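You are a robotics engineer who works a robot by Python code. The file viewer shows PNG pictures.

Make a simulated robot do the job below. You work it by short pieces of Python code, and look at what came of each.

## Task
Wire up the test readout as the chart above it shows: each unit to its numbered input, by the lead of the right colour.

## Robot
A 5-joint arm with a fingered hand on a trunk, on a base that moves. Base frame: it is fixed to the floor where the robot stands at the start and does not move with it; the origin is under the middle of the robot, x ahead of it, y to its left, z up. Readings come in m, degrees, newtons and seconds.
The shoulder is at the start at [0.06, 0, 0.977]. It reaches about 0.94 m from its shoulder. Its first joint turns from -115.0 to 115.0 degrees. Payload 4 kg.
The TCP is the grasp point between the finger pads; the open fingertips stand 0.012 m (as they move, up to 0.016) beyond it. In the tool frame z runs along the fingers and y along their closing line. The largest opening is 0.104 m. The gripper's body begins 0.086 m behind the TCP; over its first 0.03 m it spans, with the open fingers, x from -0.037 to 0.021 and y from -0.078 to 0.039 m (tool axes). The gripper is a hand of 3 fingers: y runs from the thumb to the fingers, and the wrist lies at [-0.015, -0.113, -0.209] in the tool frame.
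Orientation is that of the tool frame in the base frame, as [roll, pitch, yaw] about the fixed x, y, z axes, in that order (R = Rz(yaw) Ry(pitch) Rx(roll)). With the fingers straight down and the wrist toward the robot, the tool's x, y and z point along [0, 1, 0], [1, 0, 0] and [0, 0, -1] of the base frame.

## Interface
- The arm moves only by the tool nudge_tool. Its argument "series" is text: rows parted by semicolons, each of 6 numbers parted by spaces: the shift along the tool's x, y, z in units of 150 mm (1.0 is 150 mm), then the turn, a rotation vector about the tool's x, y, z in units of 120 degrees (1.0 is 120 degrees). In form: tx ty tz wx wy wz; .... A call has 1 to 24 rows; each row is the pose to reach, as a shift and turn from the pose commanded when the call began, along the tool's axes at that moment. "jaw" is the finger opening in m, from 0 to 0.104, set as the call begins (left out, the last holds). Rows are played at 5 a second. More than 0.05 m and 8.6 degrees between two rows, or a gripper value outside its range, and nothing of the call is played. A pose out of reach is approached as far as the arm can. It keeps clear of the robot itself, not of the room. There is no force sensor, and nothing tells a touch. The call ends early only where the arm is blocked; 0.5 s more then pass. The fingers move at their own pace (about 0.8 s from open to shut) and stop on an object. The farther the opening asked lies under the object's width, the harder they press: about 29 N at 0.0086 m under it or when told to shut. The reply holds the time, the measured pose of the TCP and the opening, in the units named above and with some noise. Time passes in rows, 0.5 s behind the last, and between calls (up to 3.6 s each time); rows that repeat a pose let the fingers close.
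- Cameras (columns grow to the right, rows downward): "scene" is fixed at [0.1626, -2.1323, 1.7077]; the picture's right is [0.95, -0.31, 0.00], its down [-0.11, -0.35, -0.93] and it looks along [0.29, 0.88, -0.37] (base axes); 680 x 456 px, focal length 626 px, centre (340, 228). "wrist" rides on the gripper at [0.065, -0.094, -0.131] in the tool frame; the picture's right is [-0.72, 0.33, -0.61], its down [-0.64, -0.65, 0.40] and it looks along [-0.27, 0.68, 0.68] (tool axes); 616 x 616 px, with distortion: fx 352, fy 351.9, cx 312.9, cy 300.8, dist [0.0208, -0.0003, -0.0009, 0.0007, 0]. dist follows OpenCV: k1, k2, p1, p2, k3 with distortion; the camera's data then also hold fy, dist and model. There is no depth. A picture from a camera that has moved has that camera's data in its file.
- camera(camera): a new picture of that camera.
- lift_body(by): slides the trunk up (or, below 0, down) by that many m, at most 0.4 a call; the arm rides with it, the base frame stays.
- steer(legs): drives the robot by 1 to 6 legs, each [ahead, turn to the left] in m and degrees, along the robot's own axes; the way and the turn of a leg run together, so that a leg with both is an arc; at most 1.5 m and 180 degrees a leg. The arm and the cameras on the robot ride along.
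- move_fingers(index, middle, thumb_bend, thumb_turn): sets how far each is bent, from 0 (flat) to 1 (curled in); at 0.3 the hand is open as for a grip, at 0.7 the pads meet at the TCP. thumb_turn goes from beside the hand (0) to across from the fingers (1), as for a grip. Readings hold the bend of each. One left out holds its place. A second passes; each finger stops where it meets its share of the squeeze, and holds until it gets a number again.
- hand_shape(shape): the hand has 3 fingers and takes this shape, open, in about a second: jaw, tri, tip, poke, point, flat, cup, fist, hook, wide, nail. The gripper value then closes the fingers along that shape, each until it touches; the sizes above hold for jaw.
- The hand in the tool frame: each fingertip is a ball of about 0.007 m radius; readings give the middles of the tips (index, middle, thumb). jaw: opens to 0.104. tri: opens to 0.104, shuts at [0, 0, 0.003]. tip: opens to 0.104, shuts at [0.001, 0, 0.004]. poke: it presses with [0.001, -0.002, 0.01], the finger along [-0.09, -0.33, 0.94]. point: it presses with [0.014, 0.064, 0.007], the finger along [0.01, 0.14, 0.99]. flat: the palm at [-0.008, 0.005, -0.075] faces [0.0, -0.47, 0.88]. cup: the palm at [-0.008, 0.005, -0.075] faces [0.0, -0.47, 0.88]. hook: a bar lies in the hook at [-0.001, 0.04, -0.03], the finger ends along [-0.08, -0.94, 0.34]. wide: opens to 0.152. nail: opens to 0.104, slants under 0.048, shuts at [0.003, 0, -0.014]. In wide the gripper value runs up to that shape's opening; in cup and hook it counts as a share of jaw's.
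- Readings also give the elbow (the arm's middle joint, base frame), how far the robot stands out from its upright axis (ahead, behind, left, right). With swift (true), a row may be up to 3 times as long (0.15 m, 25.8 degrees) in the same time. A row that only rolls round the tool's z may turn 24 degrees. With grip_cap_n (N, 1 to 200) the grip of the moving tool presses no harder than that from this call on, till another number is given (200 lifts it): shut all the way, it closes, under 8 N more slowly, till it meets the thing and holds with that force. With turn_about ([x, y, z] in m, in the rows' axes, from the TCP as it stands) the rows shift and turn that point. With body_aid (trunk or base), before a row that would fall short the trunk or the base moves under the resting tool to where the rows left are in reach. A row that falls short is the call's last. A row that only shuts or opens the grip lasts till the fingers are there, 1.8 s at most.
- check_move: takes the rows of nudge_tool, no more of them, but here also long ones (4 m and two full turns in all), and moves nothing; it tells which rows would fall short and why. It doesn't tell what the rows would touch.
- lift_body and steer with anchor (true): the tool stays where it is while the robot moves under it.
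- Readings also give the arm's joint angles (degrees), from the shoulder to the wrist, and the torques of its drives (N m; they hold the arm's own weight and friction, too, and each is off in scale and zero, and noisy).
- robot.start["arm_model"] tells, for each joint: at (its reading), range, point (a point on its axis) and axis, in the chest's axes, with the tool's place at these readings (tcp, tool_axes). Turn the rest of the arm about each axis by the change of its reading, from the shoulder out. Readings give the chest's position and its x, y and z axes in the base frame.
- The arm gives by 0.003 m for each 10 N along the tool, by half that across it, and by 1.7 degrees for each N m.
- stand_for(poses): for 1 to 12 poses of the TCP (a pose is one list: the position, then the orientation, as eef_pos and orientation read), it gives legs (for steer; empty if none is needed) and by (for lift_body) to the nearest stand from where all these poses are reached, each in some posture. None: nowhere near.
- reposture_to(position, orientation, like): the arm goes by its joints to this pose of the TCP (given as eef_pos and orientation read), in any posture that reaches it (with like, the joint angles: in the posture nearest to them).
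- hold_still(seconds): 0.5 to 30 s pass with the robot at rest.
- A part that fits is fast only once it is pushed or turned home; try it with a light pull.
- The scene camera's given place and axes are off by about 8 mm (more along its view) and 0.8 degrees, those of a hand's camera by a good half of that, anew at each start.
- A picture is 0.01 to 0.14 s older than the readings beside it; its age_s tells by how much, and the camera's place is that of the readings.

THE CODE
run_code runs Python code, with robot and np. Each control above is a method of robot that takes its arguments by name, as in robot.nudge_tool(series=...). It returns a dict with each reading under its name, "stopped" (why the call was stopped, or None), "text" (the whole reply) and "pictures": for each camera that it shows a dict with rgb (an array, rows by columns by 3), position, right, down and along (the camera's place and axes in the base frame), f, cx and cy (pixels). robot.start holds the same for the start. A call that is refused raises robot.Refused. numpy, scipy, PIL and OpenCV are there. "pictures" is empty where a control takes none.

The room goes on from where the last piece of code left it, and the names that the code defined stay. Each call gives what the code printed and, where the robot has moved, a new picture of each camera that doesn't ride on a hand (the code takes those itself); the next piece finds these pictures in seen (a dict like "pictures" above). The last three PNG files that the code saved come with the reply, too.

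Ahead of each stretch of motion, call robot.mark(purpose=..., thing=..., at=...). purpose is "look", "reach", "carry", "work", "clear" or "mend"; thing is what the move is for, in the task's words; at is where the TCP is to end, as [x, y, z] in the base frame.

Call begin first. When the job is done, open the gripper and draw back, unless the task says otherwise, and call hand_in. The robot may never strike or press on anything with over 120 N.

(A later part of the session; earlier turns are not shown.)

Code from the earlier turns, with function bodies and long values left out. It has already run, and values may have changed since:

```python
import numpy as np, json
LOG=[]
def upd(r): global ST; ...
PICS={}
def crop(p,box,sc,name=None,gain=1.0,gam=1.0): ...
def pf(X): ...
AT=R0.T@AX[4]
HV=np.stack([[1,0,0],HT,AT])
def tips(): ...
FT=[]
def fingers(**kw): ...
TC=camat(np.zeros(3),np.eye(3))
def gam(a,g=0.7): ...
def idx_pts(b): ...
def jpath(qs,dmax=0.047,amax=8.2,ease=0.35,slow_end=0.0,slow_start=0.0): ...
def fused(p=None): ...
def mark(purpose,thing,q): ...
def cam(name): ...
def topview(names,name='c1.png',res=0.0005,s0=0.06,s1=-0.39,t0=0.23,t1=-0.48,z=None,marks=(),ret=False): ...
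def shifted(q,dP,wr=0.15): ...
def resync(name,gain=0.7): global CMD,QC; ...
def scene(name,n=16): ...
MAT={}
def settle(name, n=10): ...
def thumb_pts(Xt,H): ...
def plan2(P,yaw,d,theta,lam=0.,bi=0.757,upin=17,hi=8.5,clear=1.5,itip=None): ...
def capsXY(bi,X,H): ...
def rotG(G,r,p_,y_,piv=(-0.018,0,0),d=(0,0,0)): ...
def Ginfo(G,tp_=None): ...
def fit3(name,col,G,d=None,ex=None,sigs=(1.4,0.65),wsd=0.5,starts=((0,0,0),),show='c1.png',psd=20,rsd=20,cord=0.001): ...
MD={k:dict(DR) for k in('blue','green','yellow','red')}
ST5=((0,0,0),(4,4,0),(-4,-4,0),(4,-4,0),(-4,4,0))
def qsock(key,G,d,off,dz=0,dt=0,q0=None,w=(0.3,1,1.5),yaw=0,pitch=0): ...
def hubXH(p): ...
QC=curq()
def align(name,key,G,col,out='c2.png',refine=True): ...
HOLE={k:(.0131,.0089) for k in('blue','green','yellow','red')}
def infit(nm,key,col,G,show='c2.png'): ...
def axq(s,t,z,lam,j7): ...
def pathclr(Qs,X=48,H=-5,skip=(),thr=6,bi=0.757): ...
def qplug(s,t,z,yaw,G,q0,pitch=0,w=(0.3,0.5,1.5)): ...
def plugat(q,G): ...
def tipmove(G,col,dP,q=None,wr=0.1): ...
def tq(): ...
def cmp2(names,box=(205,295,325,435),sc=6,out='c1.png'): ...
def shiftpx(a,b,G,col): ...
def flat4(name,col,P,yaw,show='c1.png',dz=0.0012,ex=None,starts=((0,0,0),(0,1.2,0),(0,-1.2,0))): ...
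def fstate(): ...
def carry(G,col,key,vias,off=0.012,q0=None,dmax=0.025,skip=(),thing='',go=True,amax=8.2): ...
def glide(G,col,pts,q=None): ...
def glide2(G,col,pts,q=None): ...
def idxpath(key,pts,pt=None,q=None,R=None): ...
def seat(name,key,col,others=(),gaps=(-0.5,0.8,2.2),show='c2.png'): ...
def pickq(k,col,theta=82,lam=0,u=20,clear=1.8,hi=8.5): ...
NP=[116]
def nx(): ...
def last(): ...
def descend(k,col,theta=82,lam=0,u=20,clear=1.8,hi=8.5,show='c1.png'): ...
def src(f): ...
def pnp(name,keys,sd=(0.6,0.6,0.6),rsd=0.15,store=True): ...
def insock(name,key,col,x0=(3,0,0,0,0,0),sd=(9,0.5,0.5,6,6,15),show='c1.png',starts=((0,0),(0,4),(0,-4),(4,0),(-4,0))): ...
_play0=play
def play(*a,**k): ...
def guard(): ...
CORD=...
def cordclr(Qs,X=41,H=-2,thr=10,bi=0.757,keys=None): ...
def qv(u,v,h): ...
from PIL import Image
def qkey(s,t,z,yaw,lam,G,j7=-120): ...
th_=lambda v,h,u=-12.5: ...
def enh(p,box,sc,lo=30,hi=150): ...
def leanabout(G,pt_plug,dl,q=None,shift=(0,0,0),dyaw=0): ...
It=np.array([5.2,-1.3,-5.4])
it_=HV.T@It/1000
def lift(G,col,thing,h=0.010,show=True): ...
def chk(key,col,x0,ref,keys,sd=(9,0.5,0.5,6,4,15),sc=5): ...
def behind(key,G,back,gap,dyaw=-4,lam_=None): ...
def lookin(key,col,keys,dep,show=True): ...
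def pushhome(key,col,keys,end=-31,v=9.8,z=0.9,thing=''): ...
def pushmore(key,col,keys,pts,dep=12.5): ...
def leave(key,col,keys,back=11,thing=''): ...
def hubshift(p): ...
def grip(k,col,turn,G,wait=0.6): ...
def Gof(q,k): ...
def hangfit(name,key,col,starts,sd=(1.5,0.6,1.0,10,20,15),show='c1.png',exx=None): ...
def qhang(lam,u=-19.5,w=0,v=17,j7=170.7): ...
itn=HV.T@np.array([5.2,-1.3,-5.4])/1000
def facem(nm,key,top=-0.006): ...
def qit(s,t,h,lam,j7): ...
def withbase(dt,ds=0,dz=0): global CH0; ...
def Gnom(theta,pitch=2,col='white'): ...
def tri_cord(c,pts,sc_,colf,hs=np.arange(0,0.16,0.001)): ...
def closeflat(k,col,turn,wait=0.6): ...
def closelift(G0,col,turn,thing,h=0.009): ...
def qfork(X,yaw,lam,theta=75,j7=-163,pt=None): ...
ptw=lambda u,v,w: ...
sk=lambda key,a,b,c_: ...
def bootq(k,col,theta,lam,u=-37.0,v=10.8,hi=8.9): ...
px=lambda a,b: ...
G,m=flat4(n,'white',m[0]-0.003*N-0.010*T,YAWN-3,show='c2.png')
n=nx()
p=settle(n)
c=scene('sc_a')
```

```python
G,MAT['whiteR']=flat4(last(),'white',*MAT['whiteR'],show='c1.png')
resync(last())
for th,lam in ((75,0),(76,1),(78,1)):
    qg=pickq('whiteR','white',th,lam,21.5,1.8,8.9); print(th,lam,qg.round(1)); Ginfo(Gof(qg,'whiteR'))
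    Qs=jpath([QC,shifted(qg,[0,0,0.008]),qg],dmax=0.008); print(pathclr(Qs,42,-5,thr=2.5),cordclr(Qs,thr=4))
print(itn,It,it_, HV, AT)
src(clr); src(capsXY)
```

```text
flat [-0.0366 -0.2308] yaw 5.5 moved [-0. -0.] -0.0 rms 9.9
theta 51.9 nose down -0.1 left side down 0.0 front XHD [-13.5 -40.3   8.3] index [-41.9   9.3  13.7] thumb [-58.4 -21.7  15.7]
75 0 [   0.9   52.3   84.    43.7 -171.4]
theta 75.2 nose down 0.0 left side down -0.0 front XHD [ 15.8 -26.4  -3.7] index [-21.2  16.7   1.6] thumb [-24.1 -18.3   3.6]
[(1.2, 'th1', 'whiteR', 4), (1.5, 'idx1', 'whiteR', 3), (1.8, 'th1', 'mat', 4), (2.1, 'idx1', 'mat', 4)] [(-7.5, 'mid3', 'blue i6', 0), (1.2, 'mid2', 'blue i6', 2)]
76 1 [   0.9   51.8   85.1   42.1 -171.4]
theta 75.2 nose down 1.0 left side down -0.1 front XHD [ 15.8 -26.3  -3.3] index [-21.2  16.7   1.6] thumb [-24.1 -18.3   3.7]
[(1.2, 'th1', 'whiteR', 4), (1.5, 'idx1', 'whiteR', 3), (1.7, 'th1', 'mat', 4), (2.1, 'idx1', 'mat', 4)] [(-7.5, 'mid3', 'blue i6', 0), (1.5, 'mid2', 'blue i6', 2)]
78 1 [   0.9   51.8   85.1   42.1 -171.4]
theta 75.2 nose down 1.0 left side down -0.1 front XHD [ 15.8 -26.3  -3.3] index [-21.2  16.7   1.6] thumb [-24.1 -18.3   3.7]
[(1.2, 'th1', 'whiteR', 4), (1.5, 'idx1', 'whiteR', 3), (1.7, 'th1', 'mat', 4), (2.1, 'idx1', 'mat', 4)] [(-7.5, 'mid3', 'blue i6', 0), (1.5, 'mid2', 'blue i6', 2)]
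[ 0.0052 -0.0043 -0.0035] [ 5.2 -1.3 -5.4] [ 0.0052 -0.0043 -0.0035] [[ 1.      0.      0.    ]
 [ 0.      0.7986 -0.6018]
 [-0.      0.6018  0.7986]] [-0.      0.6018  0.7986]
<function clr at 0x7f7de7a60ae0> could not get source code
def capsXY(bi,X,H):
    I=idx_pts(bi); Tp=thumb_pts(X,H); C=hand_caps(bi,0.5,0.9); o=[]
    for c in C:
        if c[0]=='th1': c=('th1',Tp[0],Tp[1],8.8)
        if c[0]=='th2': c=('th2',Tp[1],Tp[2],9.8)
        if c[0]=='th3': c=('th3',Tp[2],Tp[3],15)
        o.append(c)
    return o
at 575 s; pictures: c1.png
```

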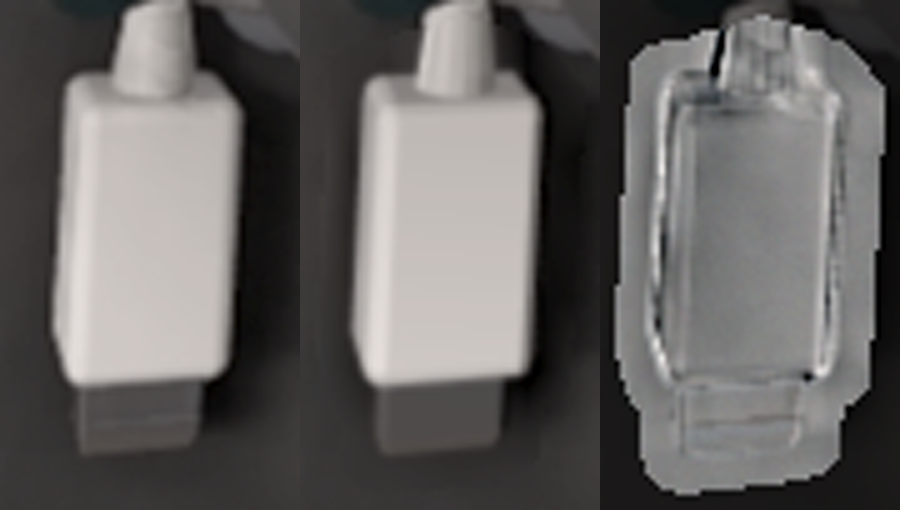

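```python
qg=pickq('whiteR','white',75,0.5,21.5,1.8,8.8)
Qs=jpath([QC,shifted(qg,[0,0,0.008]),qg],dmax=0.008)
mark('reach','white lead, right plug',qg)
play(Qs,cap=9); print(tq(),fstate()); n=nx(); p=settle(n); G0,MAT['whiteR']=flat4(n,'white',*MAT['whiteR'],show='c1.png'); print(hubXH(p))
crop(p,(150,230,400,480),3,'c2.png',gam=0.65)
```

```text
t 576.1 rows 5 stopped None | err mm [-0.2 -1.6  0.5] deg [ 0.01  0.05 -0.43] | q [   1.    52.1   84.4   43.1 -171.1] gap 0.0201
[  1.25 -21.89  -6.2   -0.29  -0.17] ([0.75, 1.0, 0.74, 0.75], [[5.3, -0.6, -5.6], [39.7, -7.7, -7.3]])
flat [-0.0372 -0.2312] yaw 5.7 moved [-0.7 -0.4] 0.2 rms 11.9
theta 74.5 nose down 0.4 left side down -0.0 front XHD [ 15.7 -25.8  -4.1] index [-21.5  16.7   1.4] thumb [-23.8 -18.3   3.1]
[41.  -5.7]
at 576 s; pictures: scene, c1.png, c2.png
```

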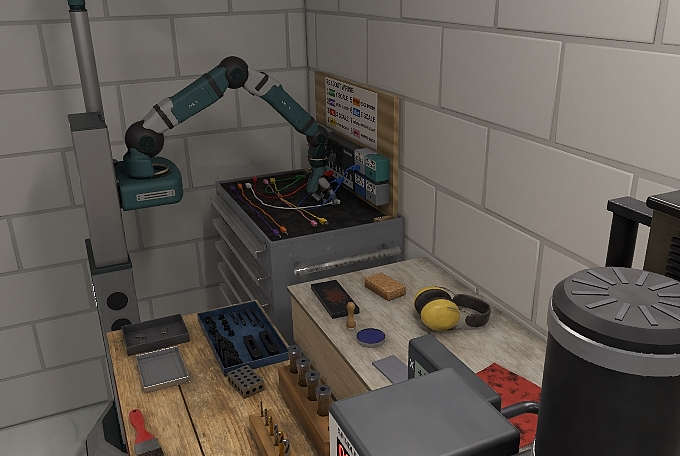

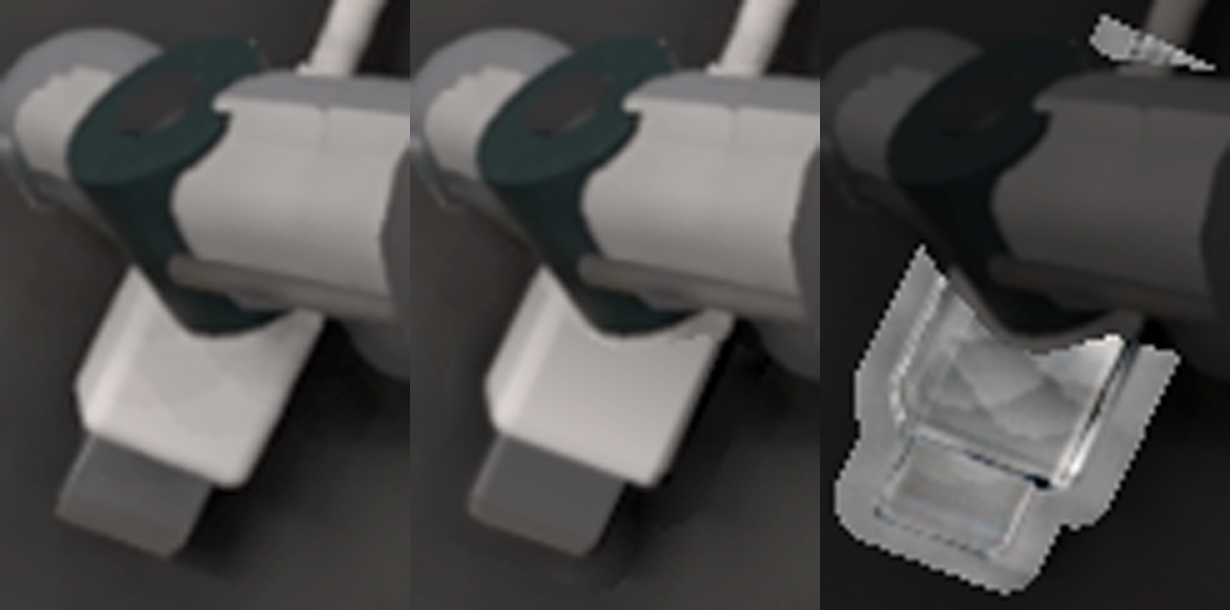

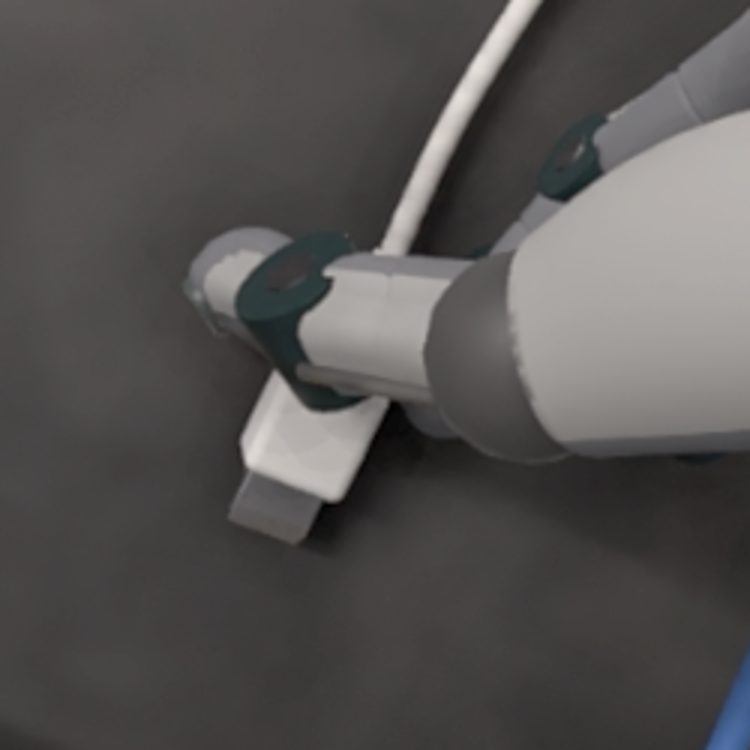

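```python
G=closelift(G0,'white',0.79,'white lead, right plug',h=0.007)
```

```text
bend [0.75, 1.0, 0.69, 0.81] stopped None gap 0.0136 
 tips tool [[5.4, -4.4, -3.3], [-10.4, -7.2, -58.3], [33.0, -11.9, 0.7]] 
 XHD [[5.4, -1.5, -5.3], [-10.4, 29.3, -50.9], [33.0, -9.9, -6.6]]
[  1.   -20.84  -6.11  -0.19  -0.25]
t 578.1 rows 3 stopped None | err mm [-0.5 -2.6  0.2] deg [ 0.01  0.1  -0.27] | q [   1.    51.3   84.6   43.7 -170.6] gap 0.0134
([0.75, 1.0, 0.68, 0.8], [[5.4, -1.5, -5.3], [32.8, -6.3, -6.5]])
settled after 2
hub [33.1 -6.2] [  1.02 -22.26  -6.28  -0.21  -0.19]
fit3 [ 0.7  2.1 -2.5  1.1 -1.4 -4.6] sd [0.1 0.1 0.4 0.4 0.7 0.2] rms 12.16 [(np.float64(12.17), [0.5, -0.5, -4.3]), (np.float64(12.17), [1.6, -1.8, -4.6])]
theta 82.0 nose down -0.9 left side down -1.1 front XHD [ 14.4 -26.1  -1.9] index [-23.   12.4   3.5] thumb [-22.1 -15.4   5.2]
at 578 s; pictures: scene, c2.png, c1.png
```

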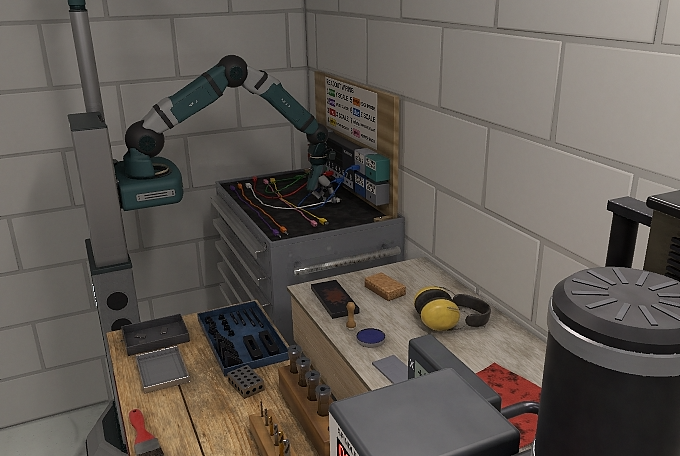

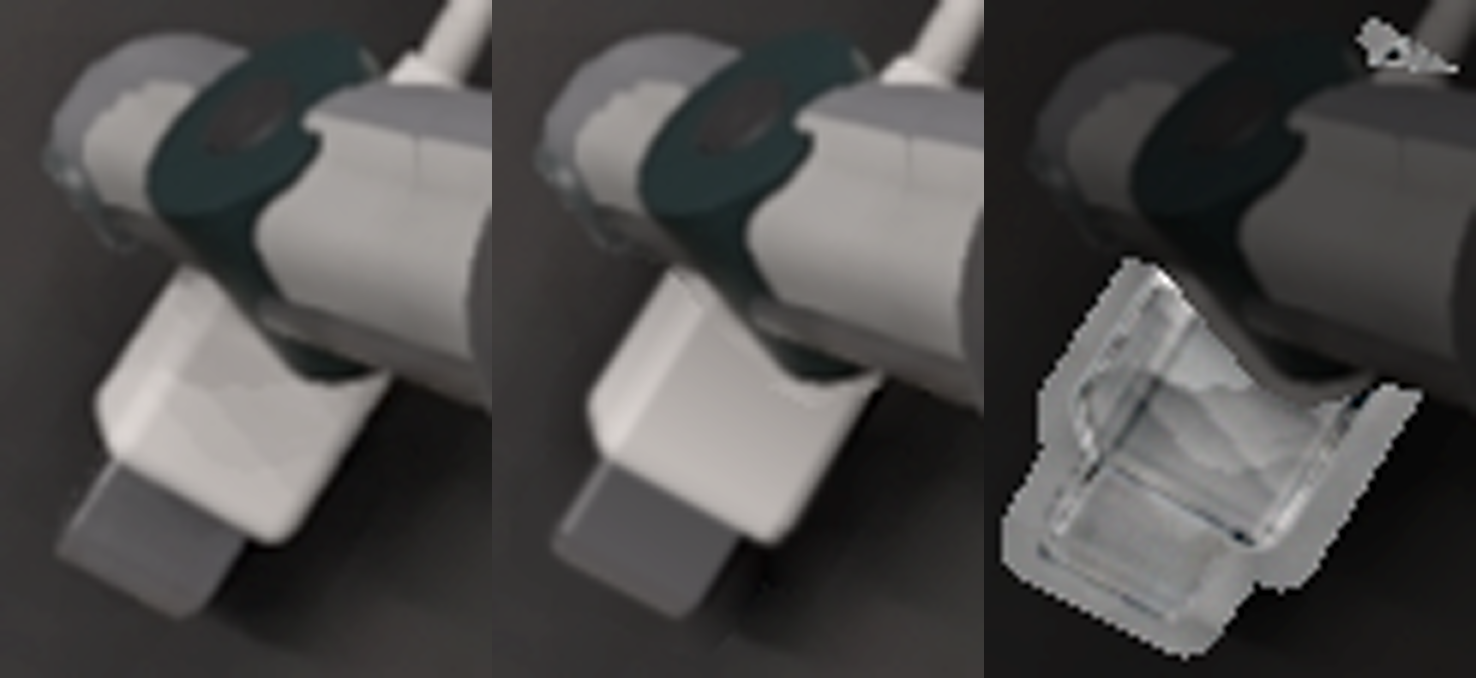

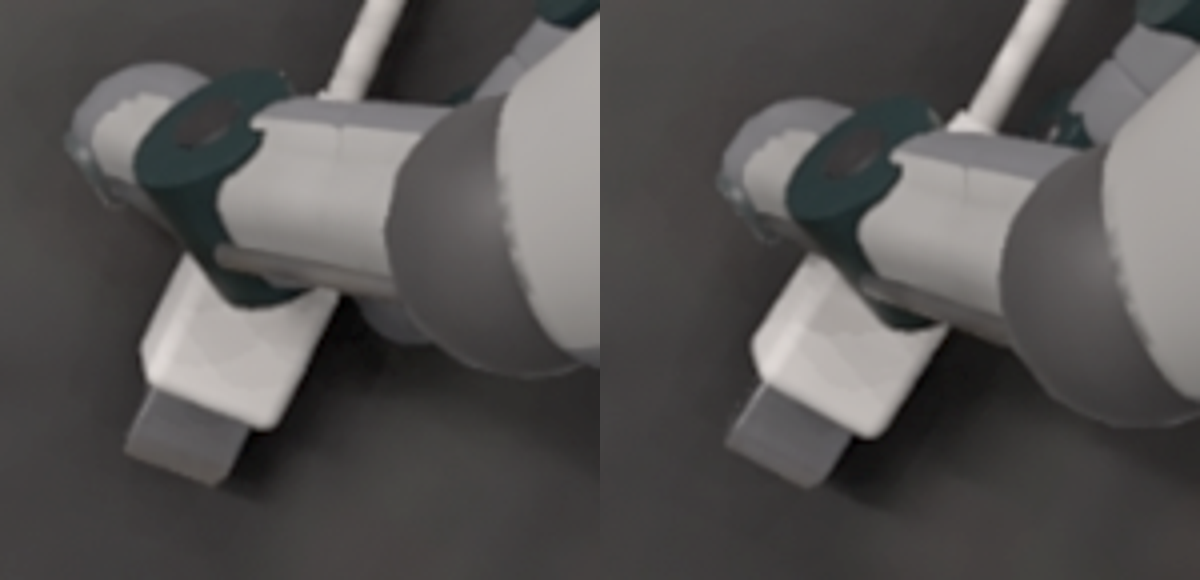

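```python
def capup(G,col,cap,h=0.003,wait=0.0):
    ref=last(); qa=shifted(QC,[0,0,h]); play([shifted(QC,[0,0,h*f_]) for f_ in (0.33,0.67,1)],cap=cap)
    if wait: upd(robot.hold_still(seconds=wait))
    n=nx(); p=settle(n); print(fstate(),'hub',hubXH(p),tq(),'slip',shiftpx(ref,n,G,col)); G2=fit3(n,col,G,starts=ST5[:3],show=None,psd=3,rsd=6,wsd=1.0)
    cmp2([ref,n],out='c2.png',box=(195,290,325,435),sc=5); return G2
G=capup(G,'white',16,h=0.002)
```

```text
t 579.2 rows 3 stopped None | err mm [ 0.2 -1.4 -0.7] deg [ 0.01  0.1  -0.27] | q [   1.    51.1   84.6   43.9 -170.6] gap 0.0132
settled after 6
([0.75, 1.0, 0.7, 0.81], [[6.0, -2.1, -6.6], [32.7, -10.2, -6.7]]) hub [32.6 -6.8] [  1.08 -22.55  -6.36  -0.31  -0.19] slip [[1.1, 0.4], [1.2, -0.5]]
fit3 [ 1.4  0.  -0.7 -3.1  0.8 -2. ] sd [0.1 0.1 0.4 0.4 0.6 0.2] rms 12.11 [(np.float64(12.11), [-3.3, 0.3, -2.1]), (np.float64(12.11), [-3.1, 0.0, -2.2])]
theta 84.0 nose down -0.1 left side down 2.0 front XHD [ 14.8 -27.6  -1. ] index [-24.4  11.2   6. ] thumb [-19.1 -16.2   5.1]
at 580 s; pictures: scene, c2.png
```

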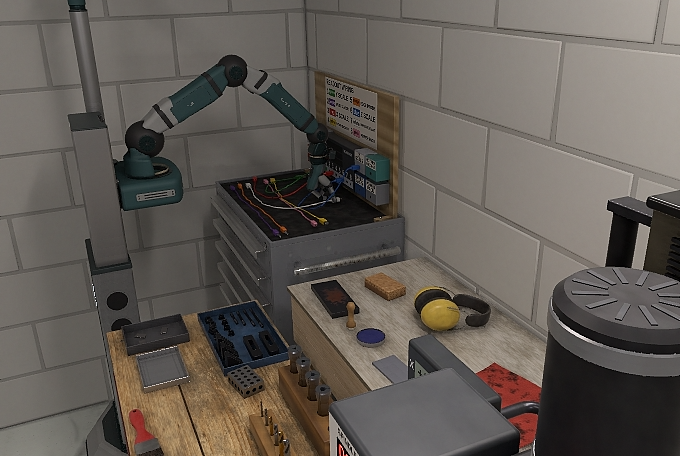

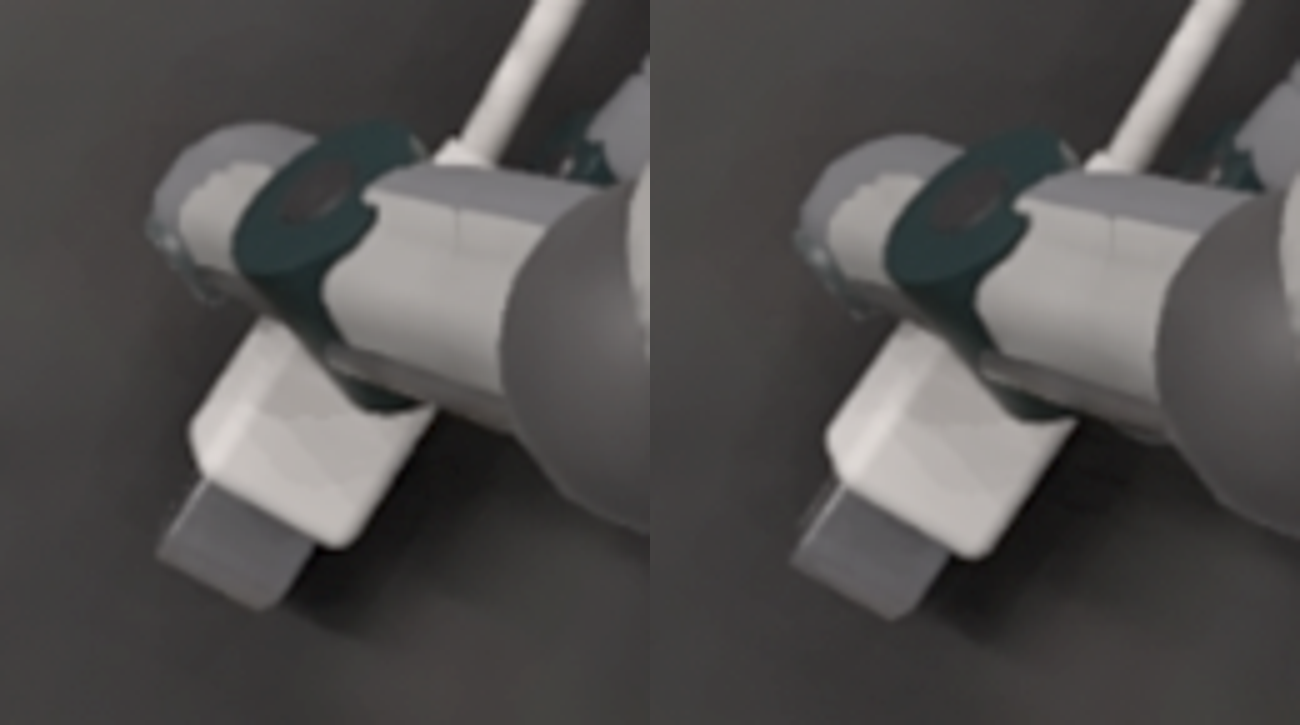

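```python
print(np.round(idx_pts(0.757),1)); print(np.round(thumb_pts(33,-8),1)); print(np.round(thumb_pts(40,-8),1));print(np.round(thumb_pts(33,0),1))
for c_ in capsXY(0.757,33,-8): print(c_[0],np.round(c_[1],1),np.round(c_[2],1),c_[3])
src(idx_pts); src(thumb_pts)
print(len(FT))
import itertools
A=np.array([[*b,*(t[2]@HV.T*1000)] for b,t in FT])
print(A[:,[2,3,4,5,6]].round(2)[::3][:70])
```

```text
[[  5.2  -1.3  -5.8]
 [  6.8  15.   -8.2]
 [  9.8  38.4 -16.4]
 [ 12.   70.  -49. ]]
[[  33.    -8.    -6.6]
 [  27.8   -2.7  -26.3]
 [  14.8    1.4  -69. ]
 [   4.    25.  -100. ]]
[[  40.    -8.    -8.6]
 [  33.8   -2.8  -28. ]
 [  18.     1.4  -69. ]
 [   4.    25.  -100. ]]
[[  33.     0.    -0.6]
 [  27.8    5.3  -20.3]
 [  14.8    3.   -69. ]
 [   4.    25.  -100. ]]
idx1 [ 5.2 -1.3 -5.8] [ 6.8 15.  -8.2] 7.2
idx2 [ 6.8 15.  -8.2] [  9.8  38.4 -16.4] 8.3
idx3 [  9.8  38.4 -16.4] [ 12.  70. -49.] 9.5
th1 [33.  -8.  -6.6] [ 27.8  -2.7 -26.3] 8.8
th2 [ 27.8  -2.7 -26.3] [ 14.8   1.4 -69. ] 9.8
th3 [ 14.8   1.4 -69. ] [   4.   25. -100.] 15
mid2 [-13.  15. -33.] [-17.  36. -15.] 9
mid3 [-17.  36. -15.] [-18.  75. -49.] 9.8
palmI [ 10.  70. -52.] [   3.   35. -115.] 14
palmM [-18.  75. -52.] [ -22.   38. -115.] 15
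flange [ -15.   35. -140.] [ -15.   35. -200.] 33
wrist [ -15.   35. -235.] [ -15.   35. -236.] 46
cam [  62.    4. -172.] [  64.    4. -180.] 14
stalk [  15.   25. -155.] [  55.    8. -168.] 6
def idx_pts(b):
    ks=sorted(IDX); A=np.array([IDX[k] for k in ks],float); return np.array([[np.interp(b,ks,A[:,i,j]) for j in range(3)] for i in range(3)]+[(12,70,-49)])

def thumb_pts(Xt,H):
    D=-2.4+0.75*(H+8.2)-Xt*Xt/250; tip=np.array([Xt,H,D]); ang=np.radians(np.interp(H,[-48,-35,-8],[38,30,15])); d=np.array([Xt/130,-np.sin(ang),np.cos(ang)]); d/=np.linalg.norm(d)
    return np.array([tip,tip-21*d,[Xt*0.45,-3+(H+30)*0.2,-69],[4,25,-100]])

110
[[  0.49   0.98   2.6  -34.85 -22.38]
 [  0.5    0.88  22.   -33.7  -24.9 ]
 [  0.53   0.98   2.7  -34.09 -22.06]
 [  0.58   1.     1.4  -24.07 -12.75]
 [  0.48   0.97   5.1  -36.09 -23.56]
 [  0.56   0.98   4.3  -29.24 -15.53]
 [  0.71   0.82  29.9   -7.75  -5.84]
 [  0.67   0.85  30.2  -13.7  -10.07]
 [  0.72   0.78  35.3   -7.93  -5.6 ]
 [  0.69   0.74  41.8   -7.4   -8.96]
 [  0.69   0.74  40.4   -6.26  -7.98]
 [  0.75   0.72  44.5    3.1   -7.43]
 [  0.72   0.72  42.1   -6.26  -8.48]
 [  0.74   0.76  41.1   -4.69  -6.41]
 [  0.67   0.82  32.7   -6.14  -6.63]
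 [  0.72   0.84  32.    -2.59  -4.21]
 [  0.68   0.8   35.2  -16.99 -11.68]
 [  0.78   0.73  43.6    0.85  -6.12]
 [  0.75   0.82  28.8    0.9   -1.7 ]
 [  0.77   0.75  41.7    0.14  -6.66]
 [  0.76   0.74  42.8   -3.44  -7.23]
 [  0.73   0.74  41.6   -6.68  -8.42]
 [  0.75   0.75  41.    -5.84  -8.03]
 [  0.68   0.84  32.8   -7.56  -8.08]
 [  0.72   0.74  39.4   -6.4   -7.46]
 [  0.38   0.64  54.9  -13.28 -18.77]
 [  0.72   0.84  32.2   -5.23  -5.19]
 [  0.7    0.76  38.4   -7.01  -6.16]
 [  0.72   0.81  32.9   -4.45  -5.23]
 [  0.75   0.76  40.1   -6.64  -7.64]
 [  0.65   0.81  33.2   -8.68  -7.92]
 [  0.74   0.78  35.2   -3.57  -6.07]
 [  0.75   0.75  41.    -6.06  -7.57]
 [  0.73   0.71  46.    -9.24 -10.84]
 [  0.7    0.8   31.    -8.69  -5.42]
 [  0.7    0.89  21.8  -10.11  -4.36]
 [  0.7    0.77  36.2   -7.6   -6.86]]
at 580 s; pictures: none, as the robot has not moved
```

```python
k=NP[0]
for nm,Gs in (('w%d'%(k-2),G0),('w%d'%(k-1),G),('w%d'%k,G)):
    for dw in (-2,2):
        Gs2=(Gs[0]+dw/1000*np.array(TC['position']-Gs[0])/np.linalg.norm(TC['position']-Gs[0]),Gs[1])
        Gx=fit3(nm,'white',Gs2,starts=ST5[:1],show=None,psd=3,rsd=5,wsd=10)
cmp2(['w%d'%(k-2),'w%d'%(k-1),'w%d'%k],out='c1.png',box=(195,280,345,435),sc=3.4) if False else None
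ims=[np.array(Image.fromarray(gam(PICS['w%d'%i]['rgb'],0.55)).crop((195,270,375,435)).resize((720,660),Image.LANCZOS)) for i in (k-2,k)]
Image.fromarray(np.hstack(ims)).save('c1.png')
```

```text
fit3 [ 1.   0.7 -3.5  0.3 -0.7 -0.6] sd [0.2 0.1 0.5 0.5 0.6 0.2] rms 12.05 []
theta 75.0 nose down -0.3 left side down -0.3 front XHD [ 14.3 -26.9   1.1] index [-23.   15.6   6.7] thumb [-25.  -19.5   8.7]
fit3 [ 1.7  1.3 -6.3  0.7 -0.5 -0.3] sd [0.2 0.1 0.5 0.4 0.7 0.2] rms 11.98 []
theta 74.8 nose down -0.1 left side down -0.7 front XHD [ 14.6 -26.7   0.2] index [-22.7  15.9   5.7] thumb [-24.9 -19.2   7.8]
fit3 [-1.1  0.4 -0.9  2.  -0.5  1.7] sd [0.1 0.2 0.5 0.5 0.7 0.2] rms 12.29 []
theta 82.3 nose down -0.5 left side down 0.1 front XHD [ 13.5 -26.8   1.6] index [-23.9  11.4   7.1] thumb [-22.8 -16.4   8.3]
fit3 [-0.9  0.7 -1.9  2.7 -1.1  1.9] sd [0.1 0.2 0.5 0.4 0.7 0.2] rms 12.12 []
theta 82.1 nose down -1.1 left side down -0.7 front XHD [ 14.2 -26.2  -1.3] index [-23.2  12.2   4.3] thumb [-22.2 -15.6   5.8]
fit3 [-0.  -0.   0.1 -0.5  0.2 -0.5] sd [0.1 0.1 0.4 0.4 0.6 0.2] rms 12.11 []
theta 84.6 nose down 0.1 left side down 2.5 front XHD [ 14.4 -27.9   0.8] index [-24.9  10.5   7.8] thumb [-19.4 -16.8   6.7]
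fit3 [ 0.7  0.9 -2.9 -0.1 -0.6 -0.1] sd [0.1 0.1 0.4 0.4 0.6 0.2] rms 11.96 []
theta 84.1 nose down -0.6 left side down 2.1 front XHD [ 14.6 -27.8  -0.2] index [-24.6  10.9   7.1] thumb [-19.3 -16.5   6.1]
at 580 s; pictures: c1.png
```

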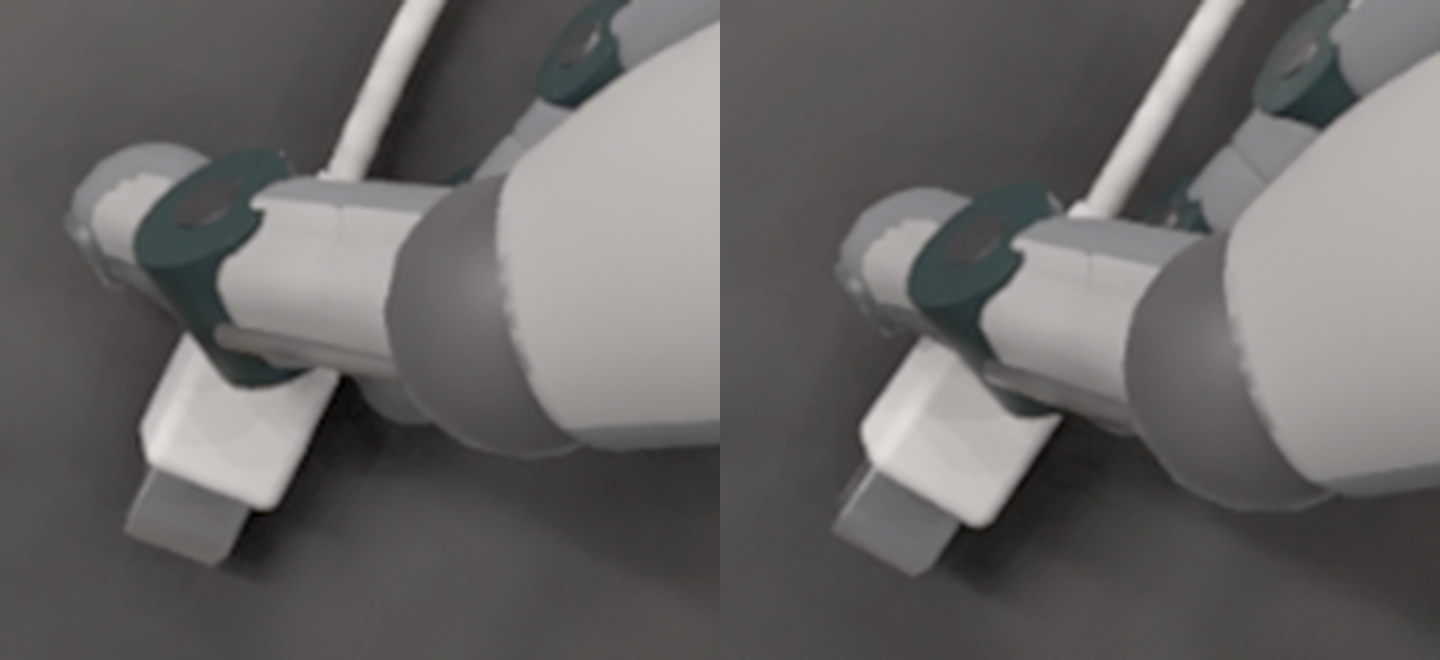

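```python
def atD(G,D):
    r=G[0]-TC['position']; d0=(HV@G[0])[2]*1000; return (G[0]+r*((D-d0)/1000/(HV@r)[2]),G[1])
G=fit3(last(),'white',atD(G,-3.9),starts=ST5[:3],show='c1.png',psd=3,rsd=5,wsd=0.1)
resync(last()); print(plugat(QC,G))
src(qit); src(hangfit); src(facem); print(HOLE)
q,e=qsock('i7',G,MD['white'],0.008,q0=QC); print(q.round(1),e,plugat(q,G))
```

```text
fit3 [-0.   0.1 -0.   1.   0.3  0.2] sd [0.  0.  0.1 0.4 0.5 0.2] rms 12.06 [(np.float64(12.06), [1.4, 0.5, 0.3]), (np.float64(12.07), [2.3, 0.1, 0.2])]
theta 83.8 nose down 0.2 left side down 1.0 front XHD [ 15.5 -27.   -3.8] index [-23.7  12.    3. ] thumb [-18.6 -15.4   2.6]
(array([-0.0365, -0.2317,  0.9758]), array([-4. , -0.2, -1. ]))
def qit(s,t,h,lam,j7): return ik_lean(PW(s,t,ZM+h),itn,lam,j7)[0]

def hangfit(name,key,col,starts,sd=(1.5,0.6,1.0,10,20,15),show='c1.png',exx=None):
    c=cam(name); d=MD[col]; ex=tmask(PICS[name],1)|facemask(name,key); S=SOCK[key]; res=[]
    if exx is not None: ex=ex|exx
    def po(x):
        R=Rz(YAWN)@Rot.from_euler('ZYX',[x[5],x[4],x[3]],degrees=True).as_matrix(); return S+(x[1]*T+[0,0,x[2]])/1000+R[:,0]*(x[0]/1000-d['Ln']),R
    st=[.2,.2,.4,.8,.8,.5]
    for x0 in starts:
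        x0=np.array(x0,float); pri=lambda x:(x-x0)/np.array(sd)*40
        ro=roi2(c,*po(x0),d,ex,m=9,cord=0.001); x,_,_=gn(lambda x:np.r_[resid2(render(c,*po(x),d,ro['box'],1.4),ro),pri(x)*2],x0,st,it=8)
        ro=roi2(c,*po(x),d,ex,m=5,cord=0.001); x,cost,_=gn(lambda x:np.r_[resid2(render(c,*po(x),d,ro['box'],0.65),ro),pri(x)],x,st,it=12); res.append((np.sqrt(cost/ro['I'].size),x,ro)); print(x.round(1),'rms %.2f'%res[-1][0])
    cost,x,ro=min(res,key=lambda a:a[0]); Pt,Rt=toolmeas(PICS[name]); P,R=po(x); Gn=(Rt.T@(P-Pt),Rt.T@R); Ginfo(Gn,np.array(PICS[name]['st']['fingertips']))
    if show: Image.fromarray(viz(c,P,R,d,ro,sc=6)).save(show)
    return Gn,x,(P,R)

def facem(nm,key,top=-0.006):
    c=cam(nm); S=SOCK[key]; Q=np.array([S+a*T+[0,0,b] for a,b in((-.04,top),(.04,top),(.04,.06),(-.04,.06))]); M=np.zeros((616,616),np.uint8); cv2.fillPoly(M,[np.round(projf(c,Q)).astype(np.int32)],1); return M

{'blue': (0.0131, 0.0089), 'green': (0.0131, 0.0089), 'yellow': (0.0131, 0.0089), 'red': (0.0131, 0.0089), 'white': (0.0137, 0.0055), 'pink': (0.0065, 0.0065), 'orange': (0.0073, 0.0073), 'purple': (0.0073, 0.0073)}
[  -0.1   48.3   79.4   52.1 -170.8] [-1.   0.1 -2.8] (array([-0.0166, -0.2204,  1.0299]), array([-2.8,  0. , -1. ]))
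at 580 s; pictures: c1.png
```

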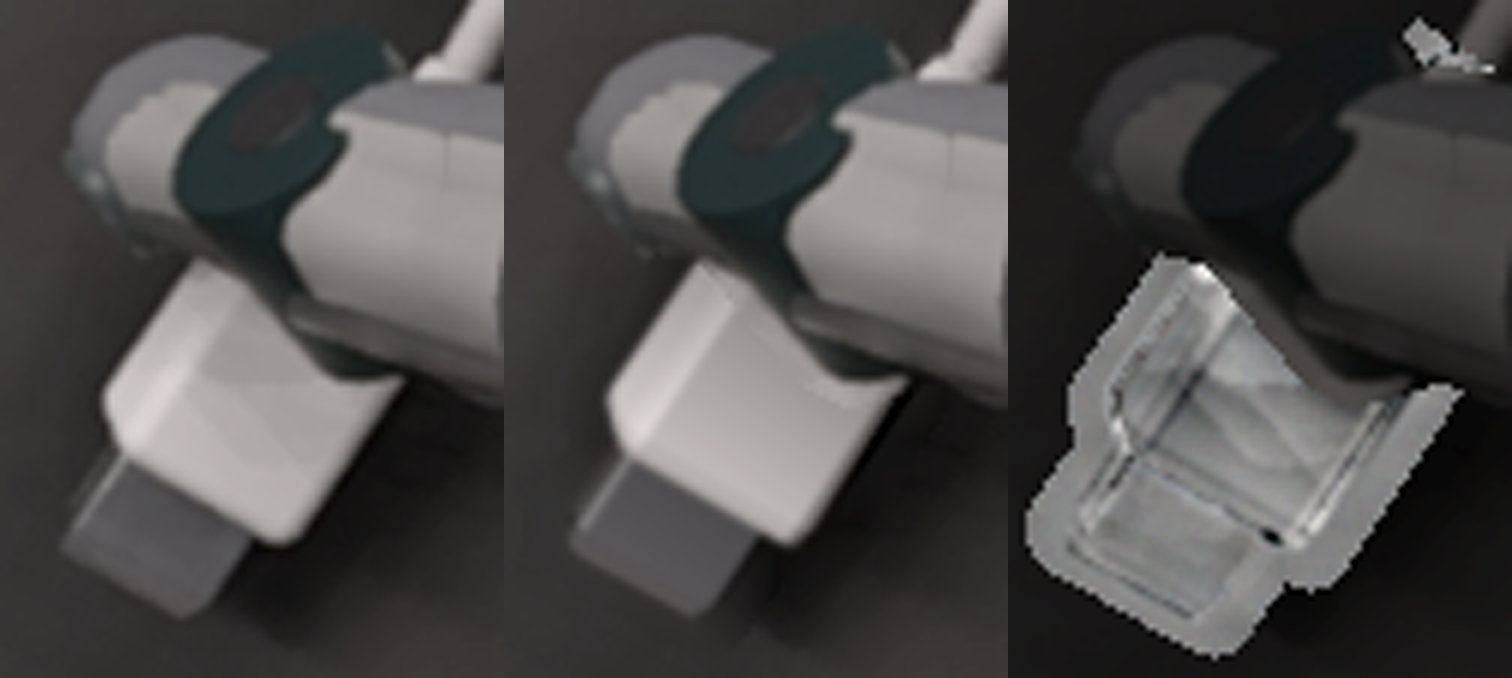

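```python
Qs=carry(G,'white','i7',[(-.036,-.247,.990,-3),(-.032,-.247,1.022,-3),(-.024,-.232,1.031,-3)],off=0.005,dmax=0.014,skip=('whiteR',),go=False)
print(cordclr(Qs,33,-8,thr=5)); print(CORD['blue i6'].shape,[pf(x).round(3).tolist() for x in CORD['blue i6']]); print([pf(x).round(3).tolist() for x in CORD['blue Z']])
```

```text
(-0.036, -0.247, 0.99, -3) [   2.4   49.9   84.1   45.9 -170.8] [-1.   0.2 -2.2]
(-0.032, -0.247, 1.022, -3) [   2.3   47.2   83.2   49.6 -170.8] [-1.   0.2 -2.2]
(-0.024, -0.232, 1.031, -3) [   1.    47.2   81.3   51.3 -170.8] [-1.   0.  -0.8]
i7 [  -0.1   48.8   78.5   52.5 -170.8] [-1.   0.1 -2.8]
8 [(4.7, 'idx1', 'boot i6', 7), (5.4, 'idx1', 'in i6', 7)]
[(0.4, 'mid3', 'blue i6', 0)]
(8, 3) [[-0.037, -0.19, 1.03], [-0.044, -0.19, 1.027], [-0.068, -0.187, 1.016], [-0.094, -0.18, 1.006], [-0.119, -0.174, 0.994], [-0.143, -0.181, 0.984], [-0.172, -0.2, 0.972], [-0.188, -0.225, 0.966]]
[[-0.037, -0.321, 1.11], [-0.047, -0.321, 1.103], [-0.058, -0.32, 1.087], [-0.078, -0.318, 1.055], [-0.105, -0.31, 1.015], [-0.14, -0.295, 0.98], [-0.165, -0.275, 0.968], [-0.19, -0.24, 0.965]]
at 580 s; pictures: none, as the robot has not moved
```

```python
Qs=carry(G,'white','i7',[(-.036,-.247,.988,-3),(-.032,-.247,1.022,-3),(-.024,-.232,1.031,-3)],off=0.005,dmax=0.013,skip=('whiteR',),thing='white lead, right plug')
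ref=last(); n=nx(); p=settle(n); KEYS=['i4','i5','i8','SPD']; pnp(n,KEYS); print(tq(),hubXH(p),shiftpx(ref,n,G,'white'))
G=infit(n,'i7','white',G)
crop(p,(150,230,400,480),3,'c1.png',gam=0.65)
```

```text
(-0.036, -0.247, 0.988, -3) [   2.4   50.2   84.    45.7 -170.8] [-1.   0.2 -2.2]
(-0.032, -0.247, 1.022, -3) [   2.3   47.2   83.2   49.6 -170.8] [-1.   0.2 -2.2]
(-0.024, -0.232, 1.031, -3) [   1.    47.2   81.3   51.3 -170.8] [-1.   0.  -0.8]
i7 [  -0.1   48.8   78.5   52.5 -170.8] [-1.   0.1 -2.8]
9 [(4.7, 'idx1', 'boot i6', 8), (5.4, 'idx1', 'in i6', 8)]
t 581.7 rows 9 stopped None | err mm [0.6 0.  0.6] deg [-0.02  0.15 -0.21] | q [   0.    48.8   78.4   52.7 -170.6] gap 0.013
([0.74, 1.0, 0.66, 0.81], [[4.9, -1.4, -4.7], [32.3, -4.7, -6.6]])
settled after 3
pnp [ 0.17 -0.82 -0.34  0.    0.02 -0.03] res px [-0.03  0.1   0.01 -0.15 -0.04  0.04  0.01 -0.01]
[  1.02 -22.91  -6.74  -0.34  -0.19] [32.5 -7.1] [[-1.5, -1.2], [-1.9, 0.2]]
fit3 [ -1.7  -0.5  -1.1 -10.7   1.6   2. ] sd [0.1 0.1 0.3 0.5 0.6 0.2] rms 12.98 []
theta 81.8 nose down 1.9 left side down 11.7 front XHD [ 15.5 -25.3  -2.2] index [-22.2  13.3   4.5] thumb [-22.9 -14.1   0.8]
tip - socket (s,t,z) mm [-6.6 -0.1 -2.1] plug ypr [ -1.    1.8 -11.7]
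at 582 s; pictures: scene, c2.png, c1.png
```

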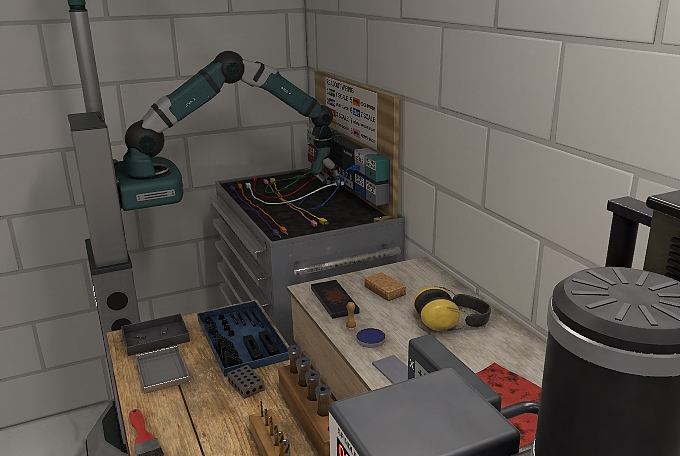

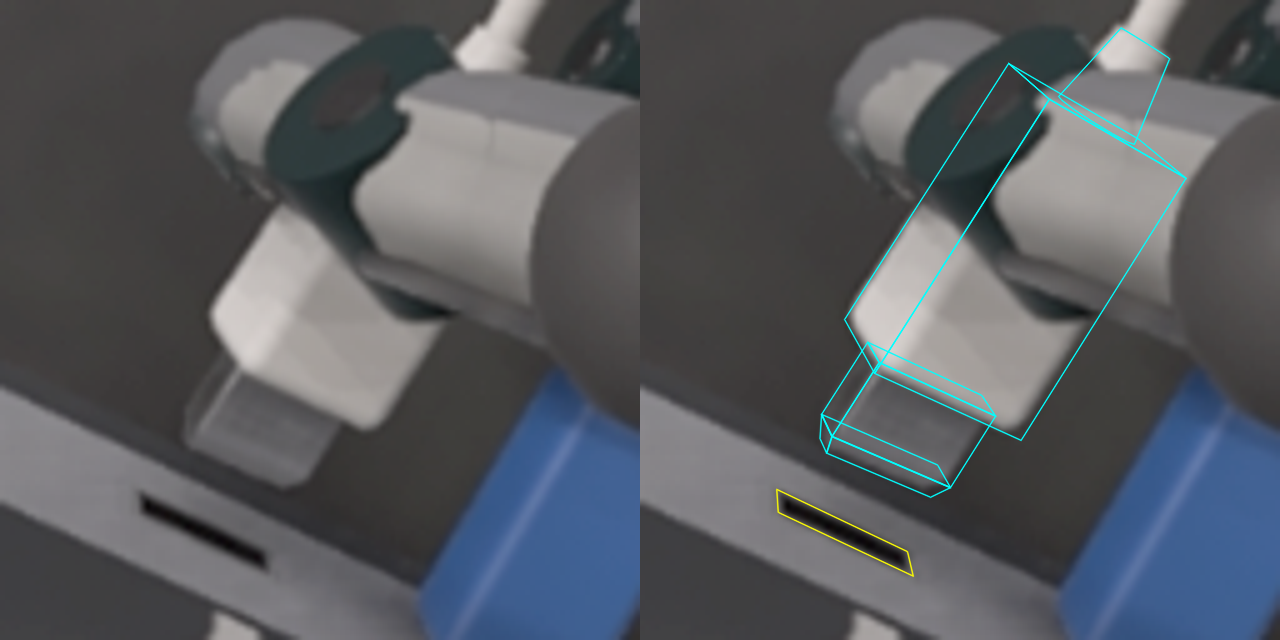

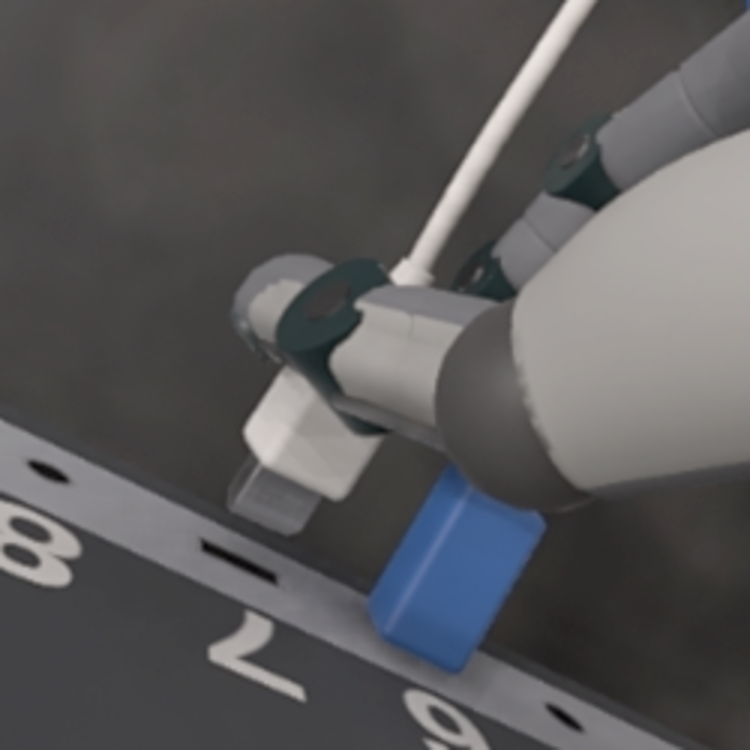

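```python
for b in (0.74,0.757,0.765,0.77,0.78,0.8): print(b,idx_pts(b)[:2].round(1).tolist())
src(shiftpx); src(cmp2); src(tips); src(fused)
print([ (l['bend'],np.round(np.array(l['fingertips'])[0]@HV.T*1000,1).tolist()) for l in LOG[-6:]] if 'bend' in LOG[-1] else LOG[-1].keys())
```

```text
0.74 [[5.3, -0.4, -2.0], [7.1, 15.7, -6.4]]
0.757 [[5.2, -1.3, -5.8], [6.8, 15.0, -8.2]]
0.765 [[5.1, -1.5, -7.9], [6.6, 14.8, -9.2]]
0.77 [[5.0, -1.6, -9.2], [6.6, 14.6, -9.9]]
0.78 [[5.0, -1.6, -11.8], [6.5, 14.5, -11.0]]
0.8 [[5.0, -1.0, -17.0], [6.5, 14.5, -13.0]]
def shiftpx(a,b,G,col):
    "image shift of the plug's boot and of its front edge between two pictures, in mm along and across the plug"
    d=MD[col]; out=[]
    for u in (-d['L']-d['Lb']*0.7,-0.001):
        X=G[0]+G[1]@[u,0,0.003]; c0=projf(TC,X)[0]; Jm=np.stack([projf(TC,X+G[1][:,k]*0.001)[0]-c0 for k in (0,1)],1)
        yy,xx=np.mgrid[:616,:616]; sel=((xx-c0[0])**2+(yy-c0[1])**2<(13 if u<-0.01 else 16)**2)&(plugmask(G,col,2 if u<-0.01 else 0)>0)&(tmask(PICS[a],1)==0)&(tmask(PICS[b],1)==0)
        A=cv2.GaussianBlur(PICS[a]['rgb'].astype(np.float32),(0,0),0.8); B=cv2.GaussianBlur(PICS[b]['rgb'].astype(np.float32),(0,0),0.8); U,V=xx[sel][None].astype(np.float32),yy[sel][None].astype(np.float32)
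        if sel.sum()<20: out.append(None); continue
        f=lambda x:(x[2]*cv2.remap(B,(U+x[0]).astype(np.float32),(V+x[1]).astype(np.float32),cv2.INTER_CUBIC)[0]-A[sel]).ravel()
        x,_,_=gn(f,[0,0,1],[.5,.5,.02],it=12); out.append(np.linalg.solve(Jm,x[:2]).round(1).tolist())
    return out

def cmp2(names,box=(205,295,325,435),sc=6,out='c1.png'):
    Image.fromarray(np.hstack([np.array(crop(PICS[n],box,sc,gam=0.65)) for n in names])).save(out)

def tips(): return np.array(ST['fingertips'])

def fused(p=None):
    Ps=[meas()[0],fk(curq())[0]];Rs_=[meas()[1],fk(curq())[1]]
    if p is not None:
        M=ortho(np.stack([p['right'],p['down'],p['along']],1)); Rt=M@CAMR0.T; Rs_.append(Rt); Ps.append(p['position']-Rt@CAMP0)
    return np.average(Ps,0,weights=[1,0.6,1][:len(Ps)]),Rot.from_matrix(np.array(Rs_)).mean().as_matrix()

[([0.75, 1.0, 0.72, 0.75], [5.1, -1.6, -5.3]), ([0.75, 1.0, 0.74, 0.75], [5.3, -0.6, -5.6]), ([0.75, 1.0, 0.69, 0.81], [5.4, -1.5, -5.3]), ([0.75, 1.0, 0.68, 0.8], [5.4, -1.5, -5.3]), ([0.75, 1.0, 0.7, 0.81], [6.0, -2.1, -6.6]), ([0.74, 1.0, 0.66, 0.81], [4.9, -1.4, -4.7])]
at 582 s; pictures: none, as the robot has not moved
```

```python
ref=last(); fingers(index=0.765); n=nx(); p=settle(n); print(tq(),hubXH(p),shiftpx(ref,n,G,'white'))
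G1=infit(n,'i7','white',G)
cmp2([ref,n],out='c1.png',box=(205,290,325,435),sc=6)
```

```text
bend [0.76, 1.0, 0.7, 0.81] stopped None gap 0.0154 
 tips tool [[7.5, -4.3, -4.7], [-10.4, -7.2, -58.3], [37.1, -6.7, -4.0]] 
 XHD [[7.5, -0.6, -6.3], [-10.4, 29.3, -50.9], [37.1, -2.9, -7.2]]
settled after 5
[  1.07 -22.84  -6.81  -0.28  -0.2 ] [37.4 -5.3] [[23.6, 2.6], [3.0, 8.2]]
fit3 [ 1.9  1.8  0.2 -3.4 -1.6 -2.6] sd [0.3 0.2 0.3 1.2 2.  0.9] rms 13.77 []
theta 84.0 nose down -0.2 left side down 15.2 front XHD [ 14.1 -27.   -2.6] index [-25.5   8.    6.1] thumb [-26.3 -20.8  -0.8]
tip - socket (s,t,z) mm [-4.7  1.4 -0.9] plug ypr [ -3.2  -0.4 -15.2]
at 583 s; pictures: scene, c2.png, c1.png
```

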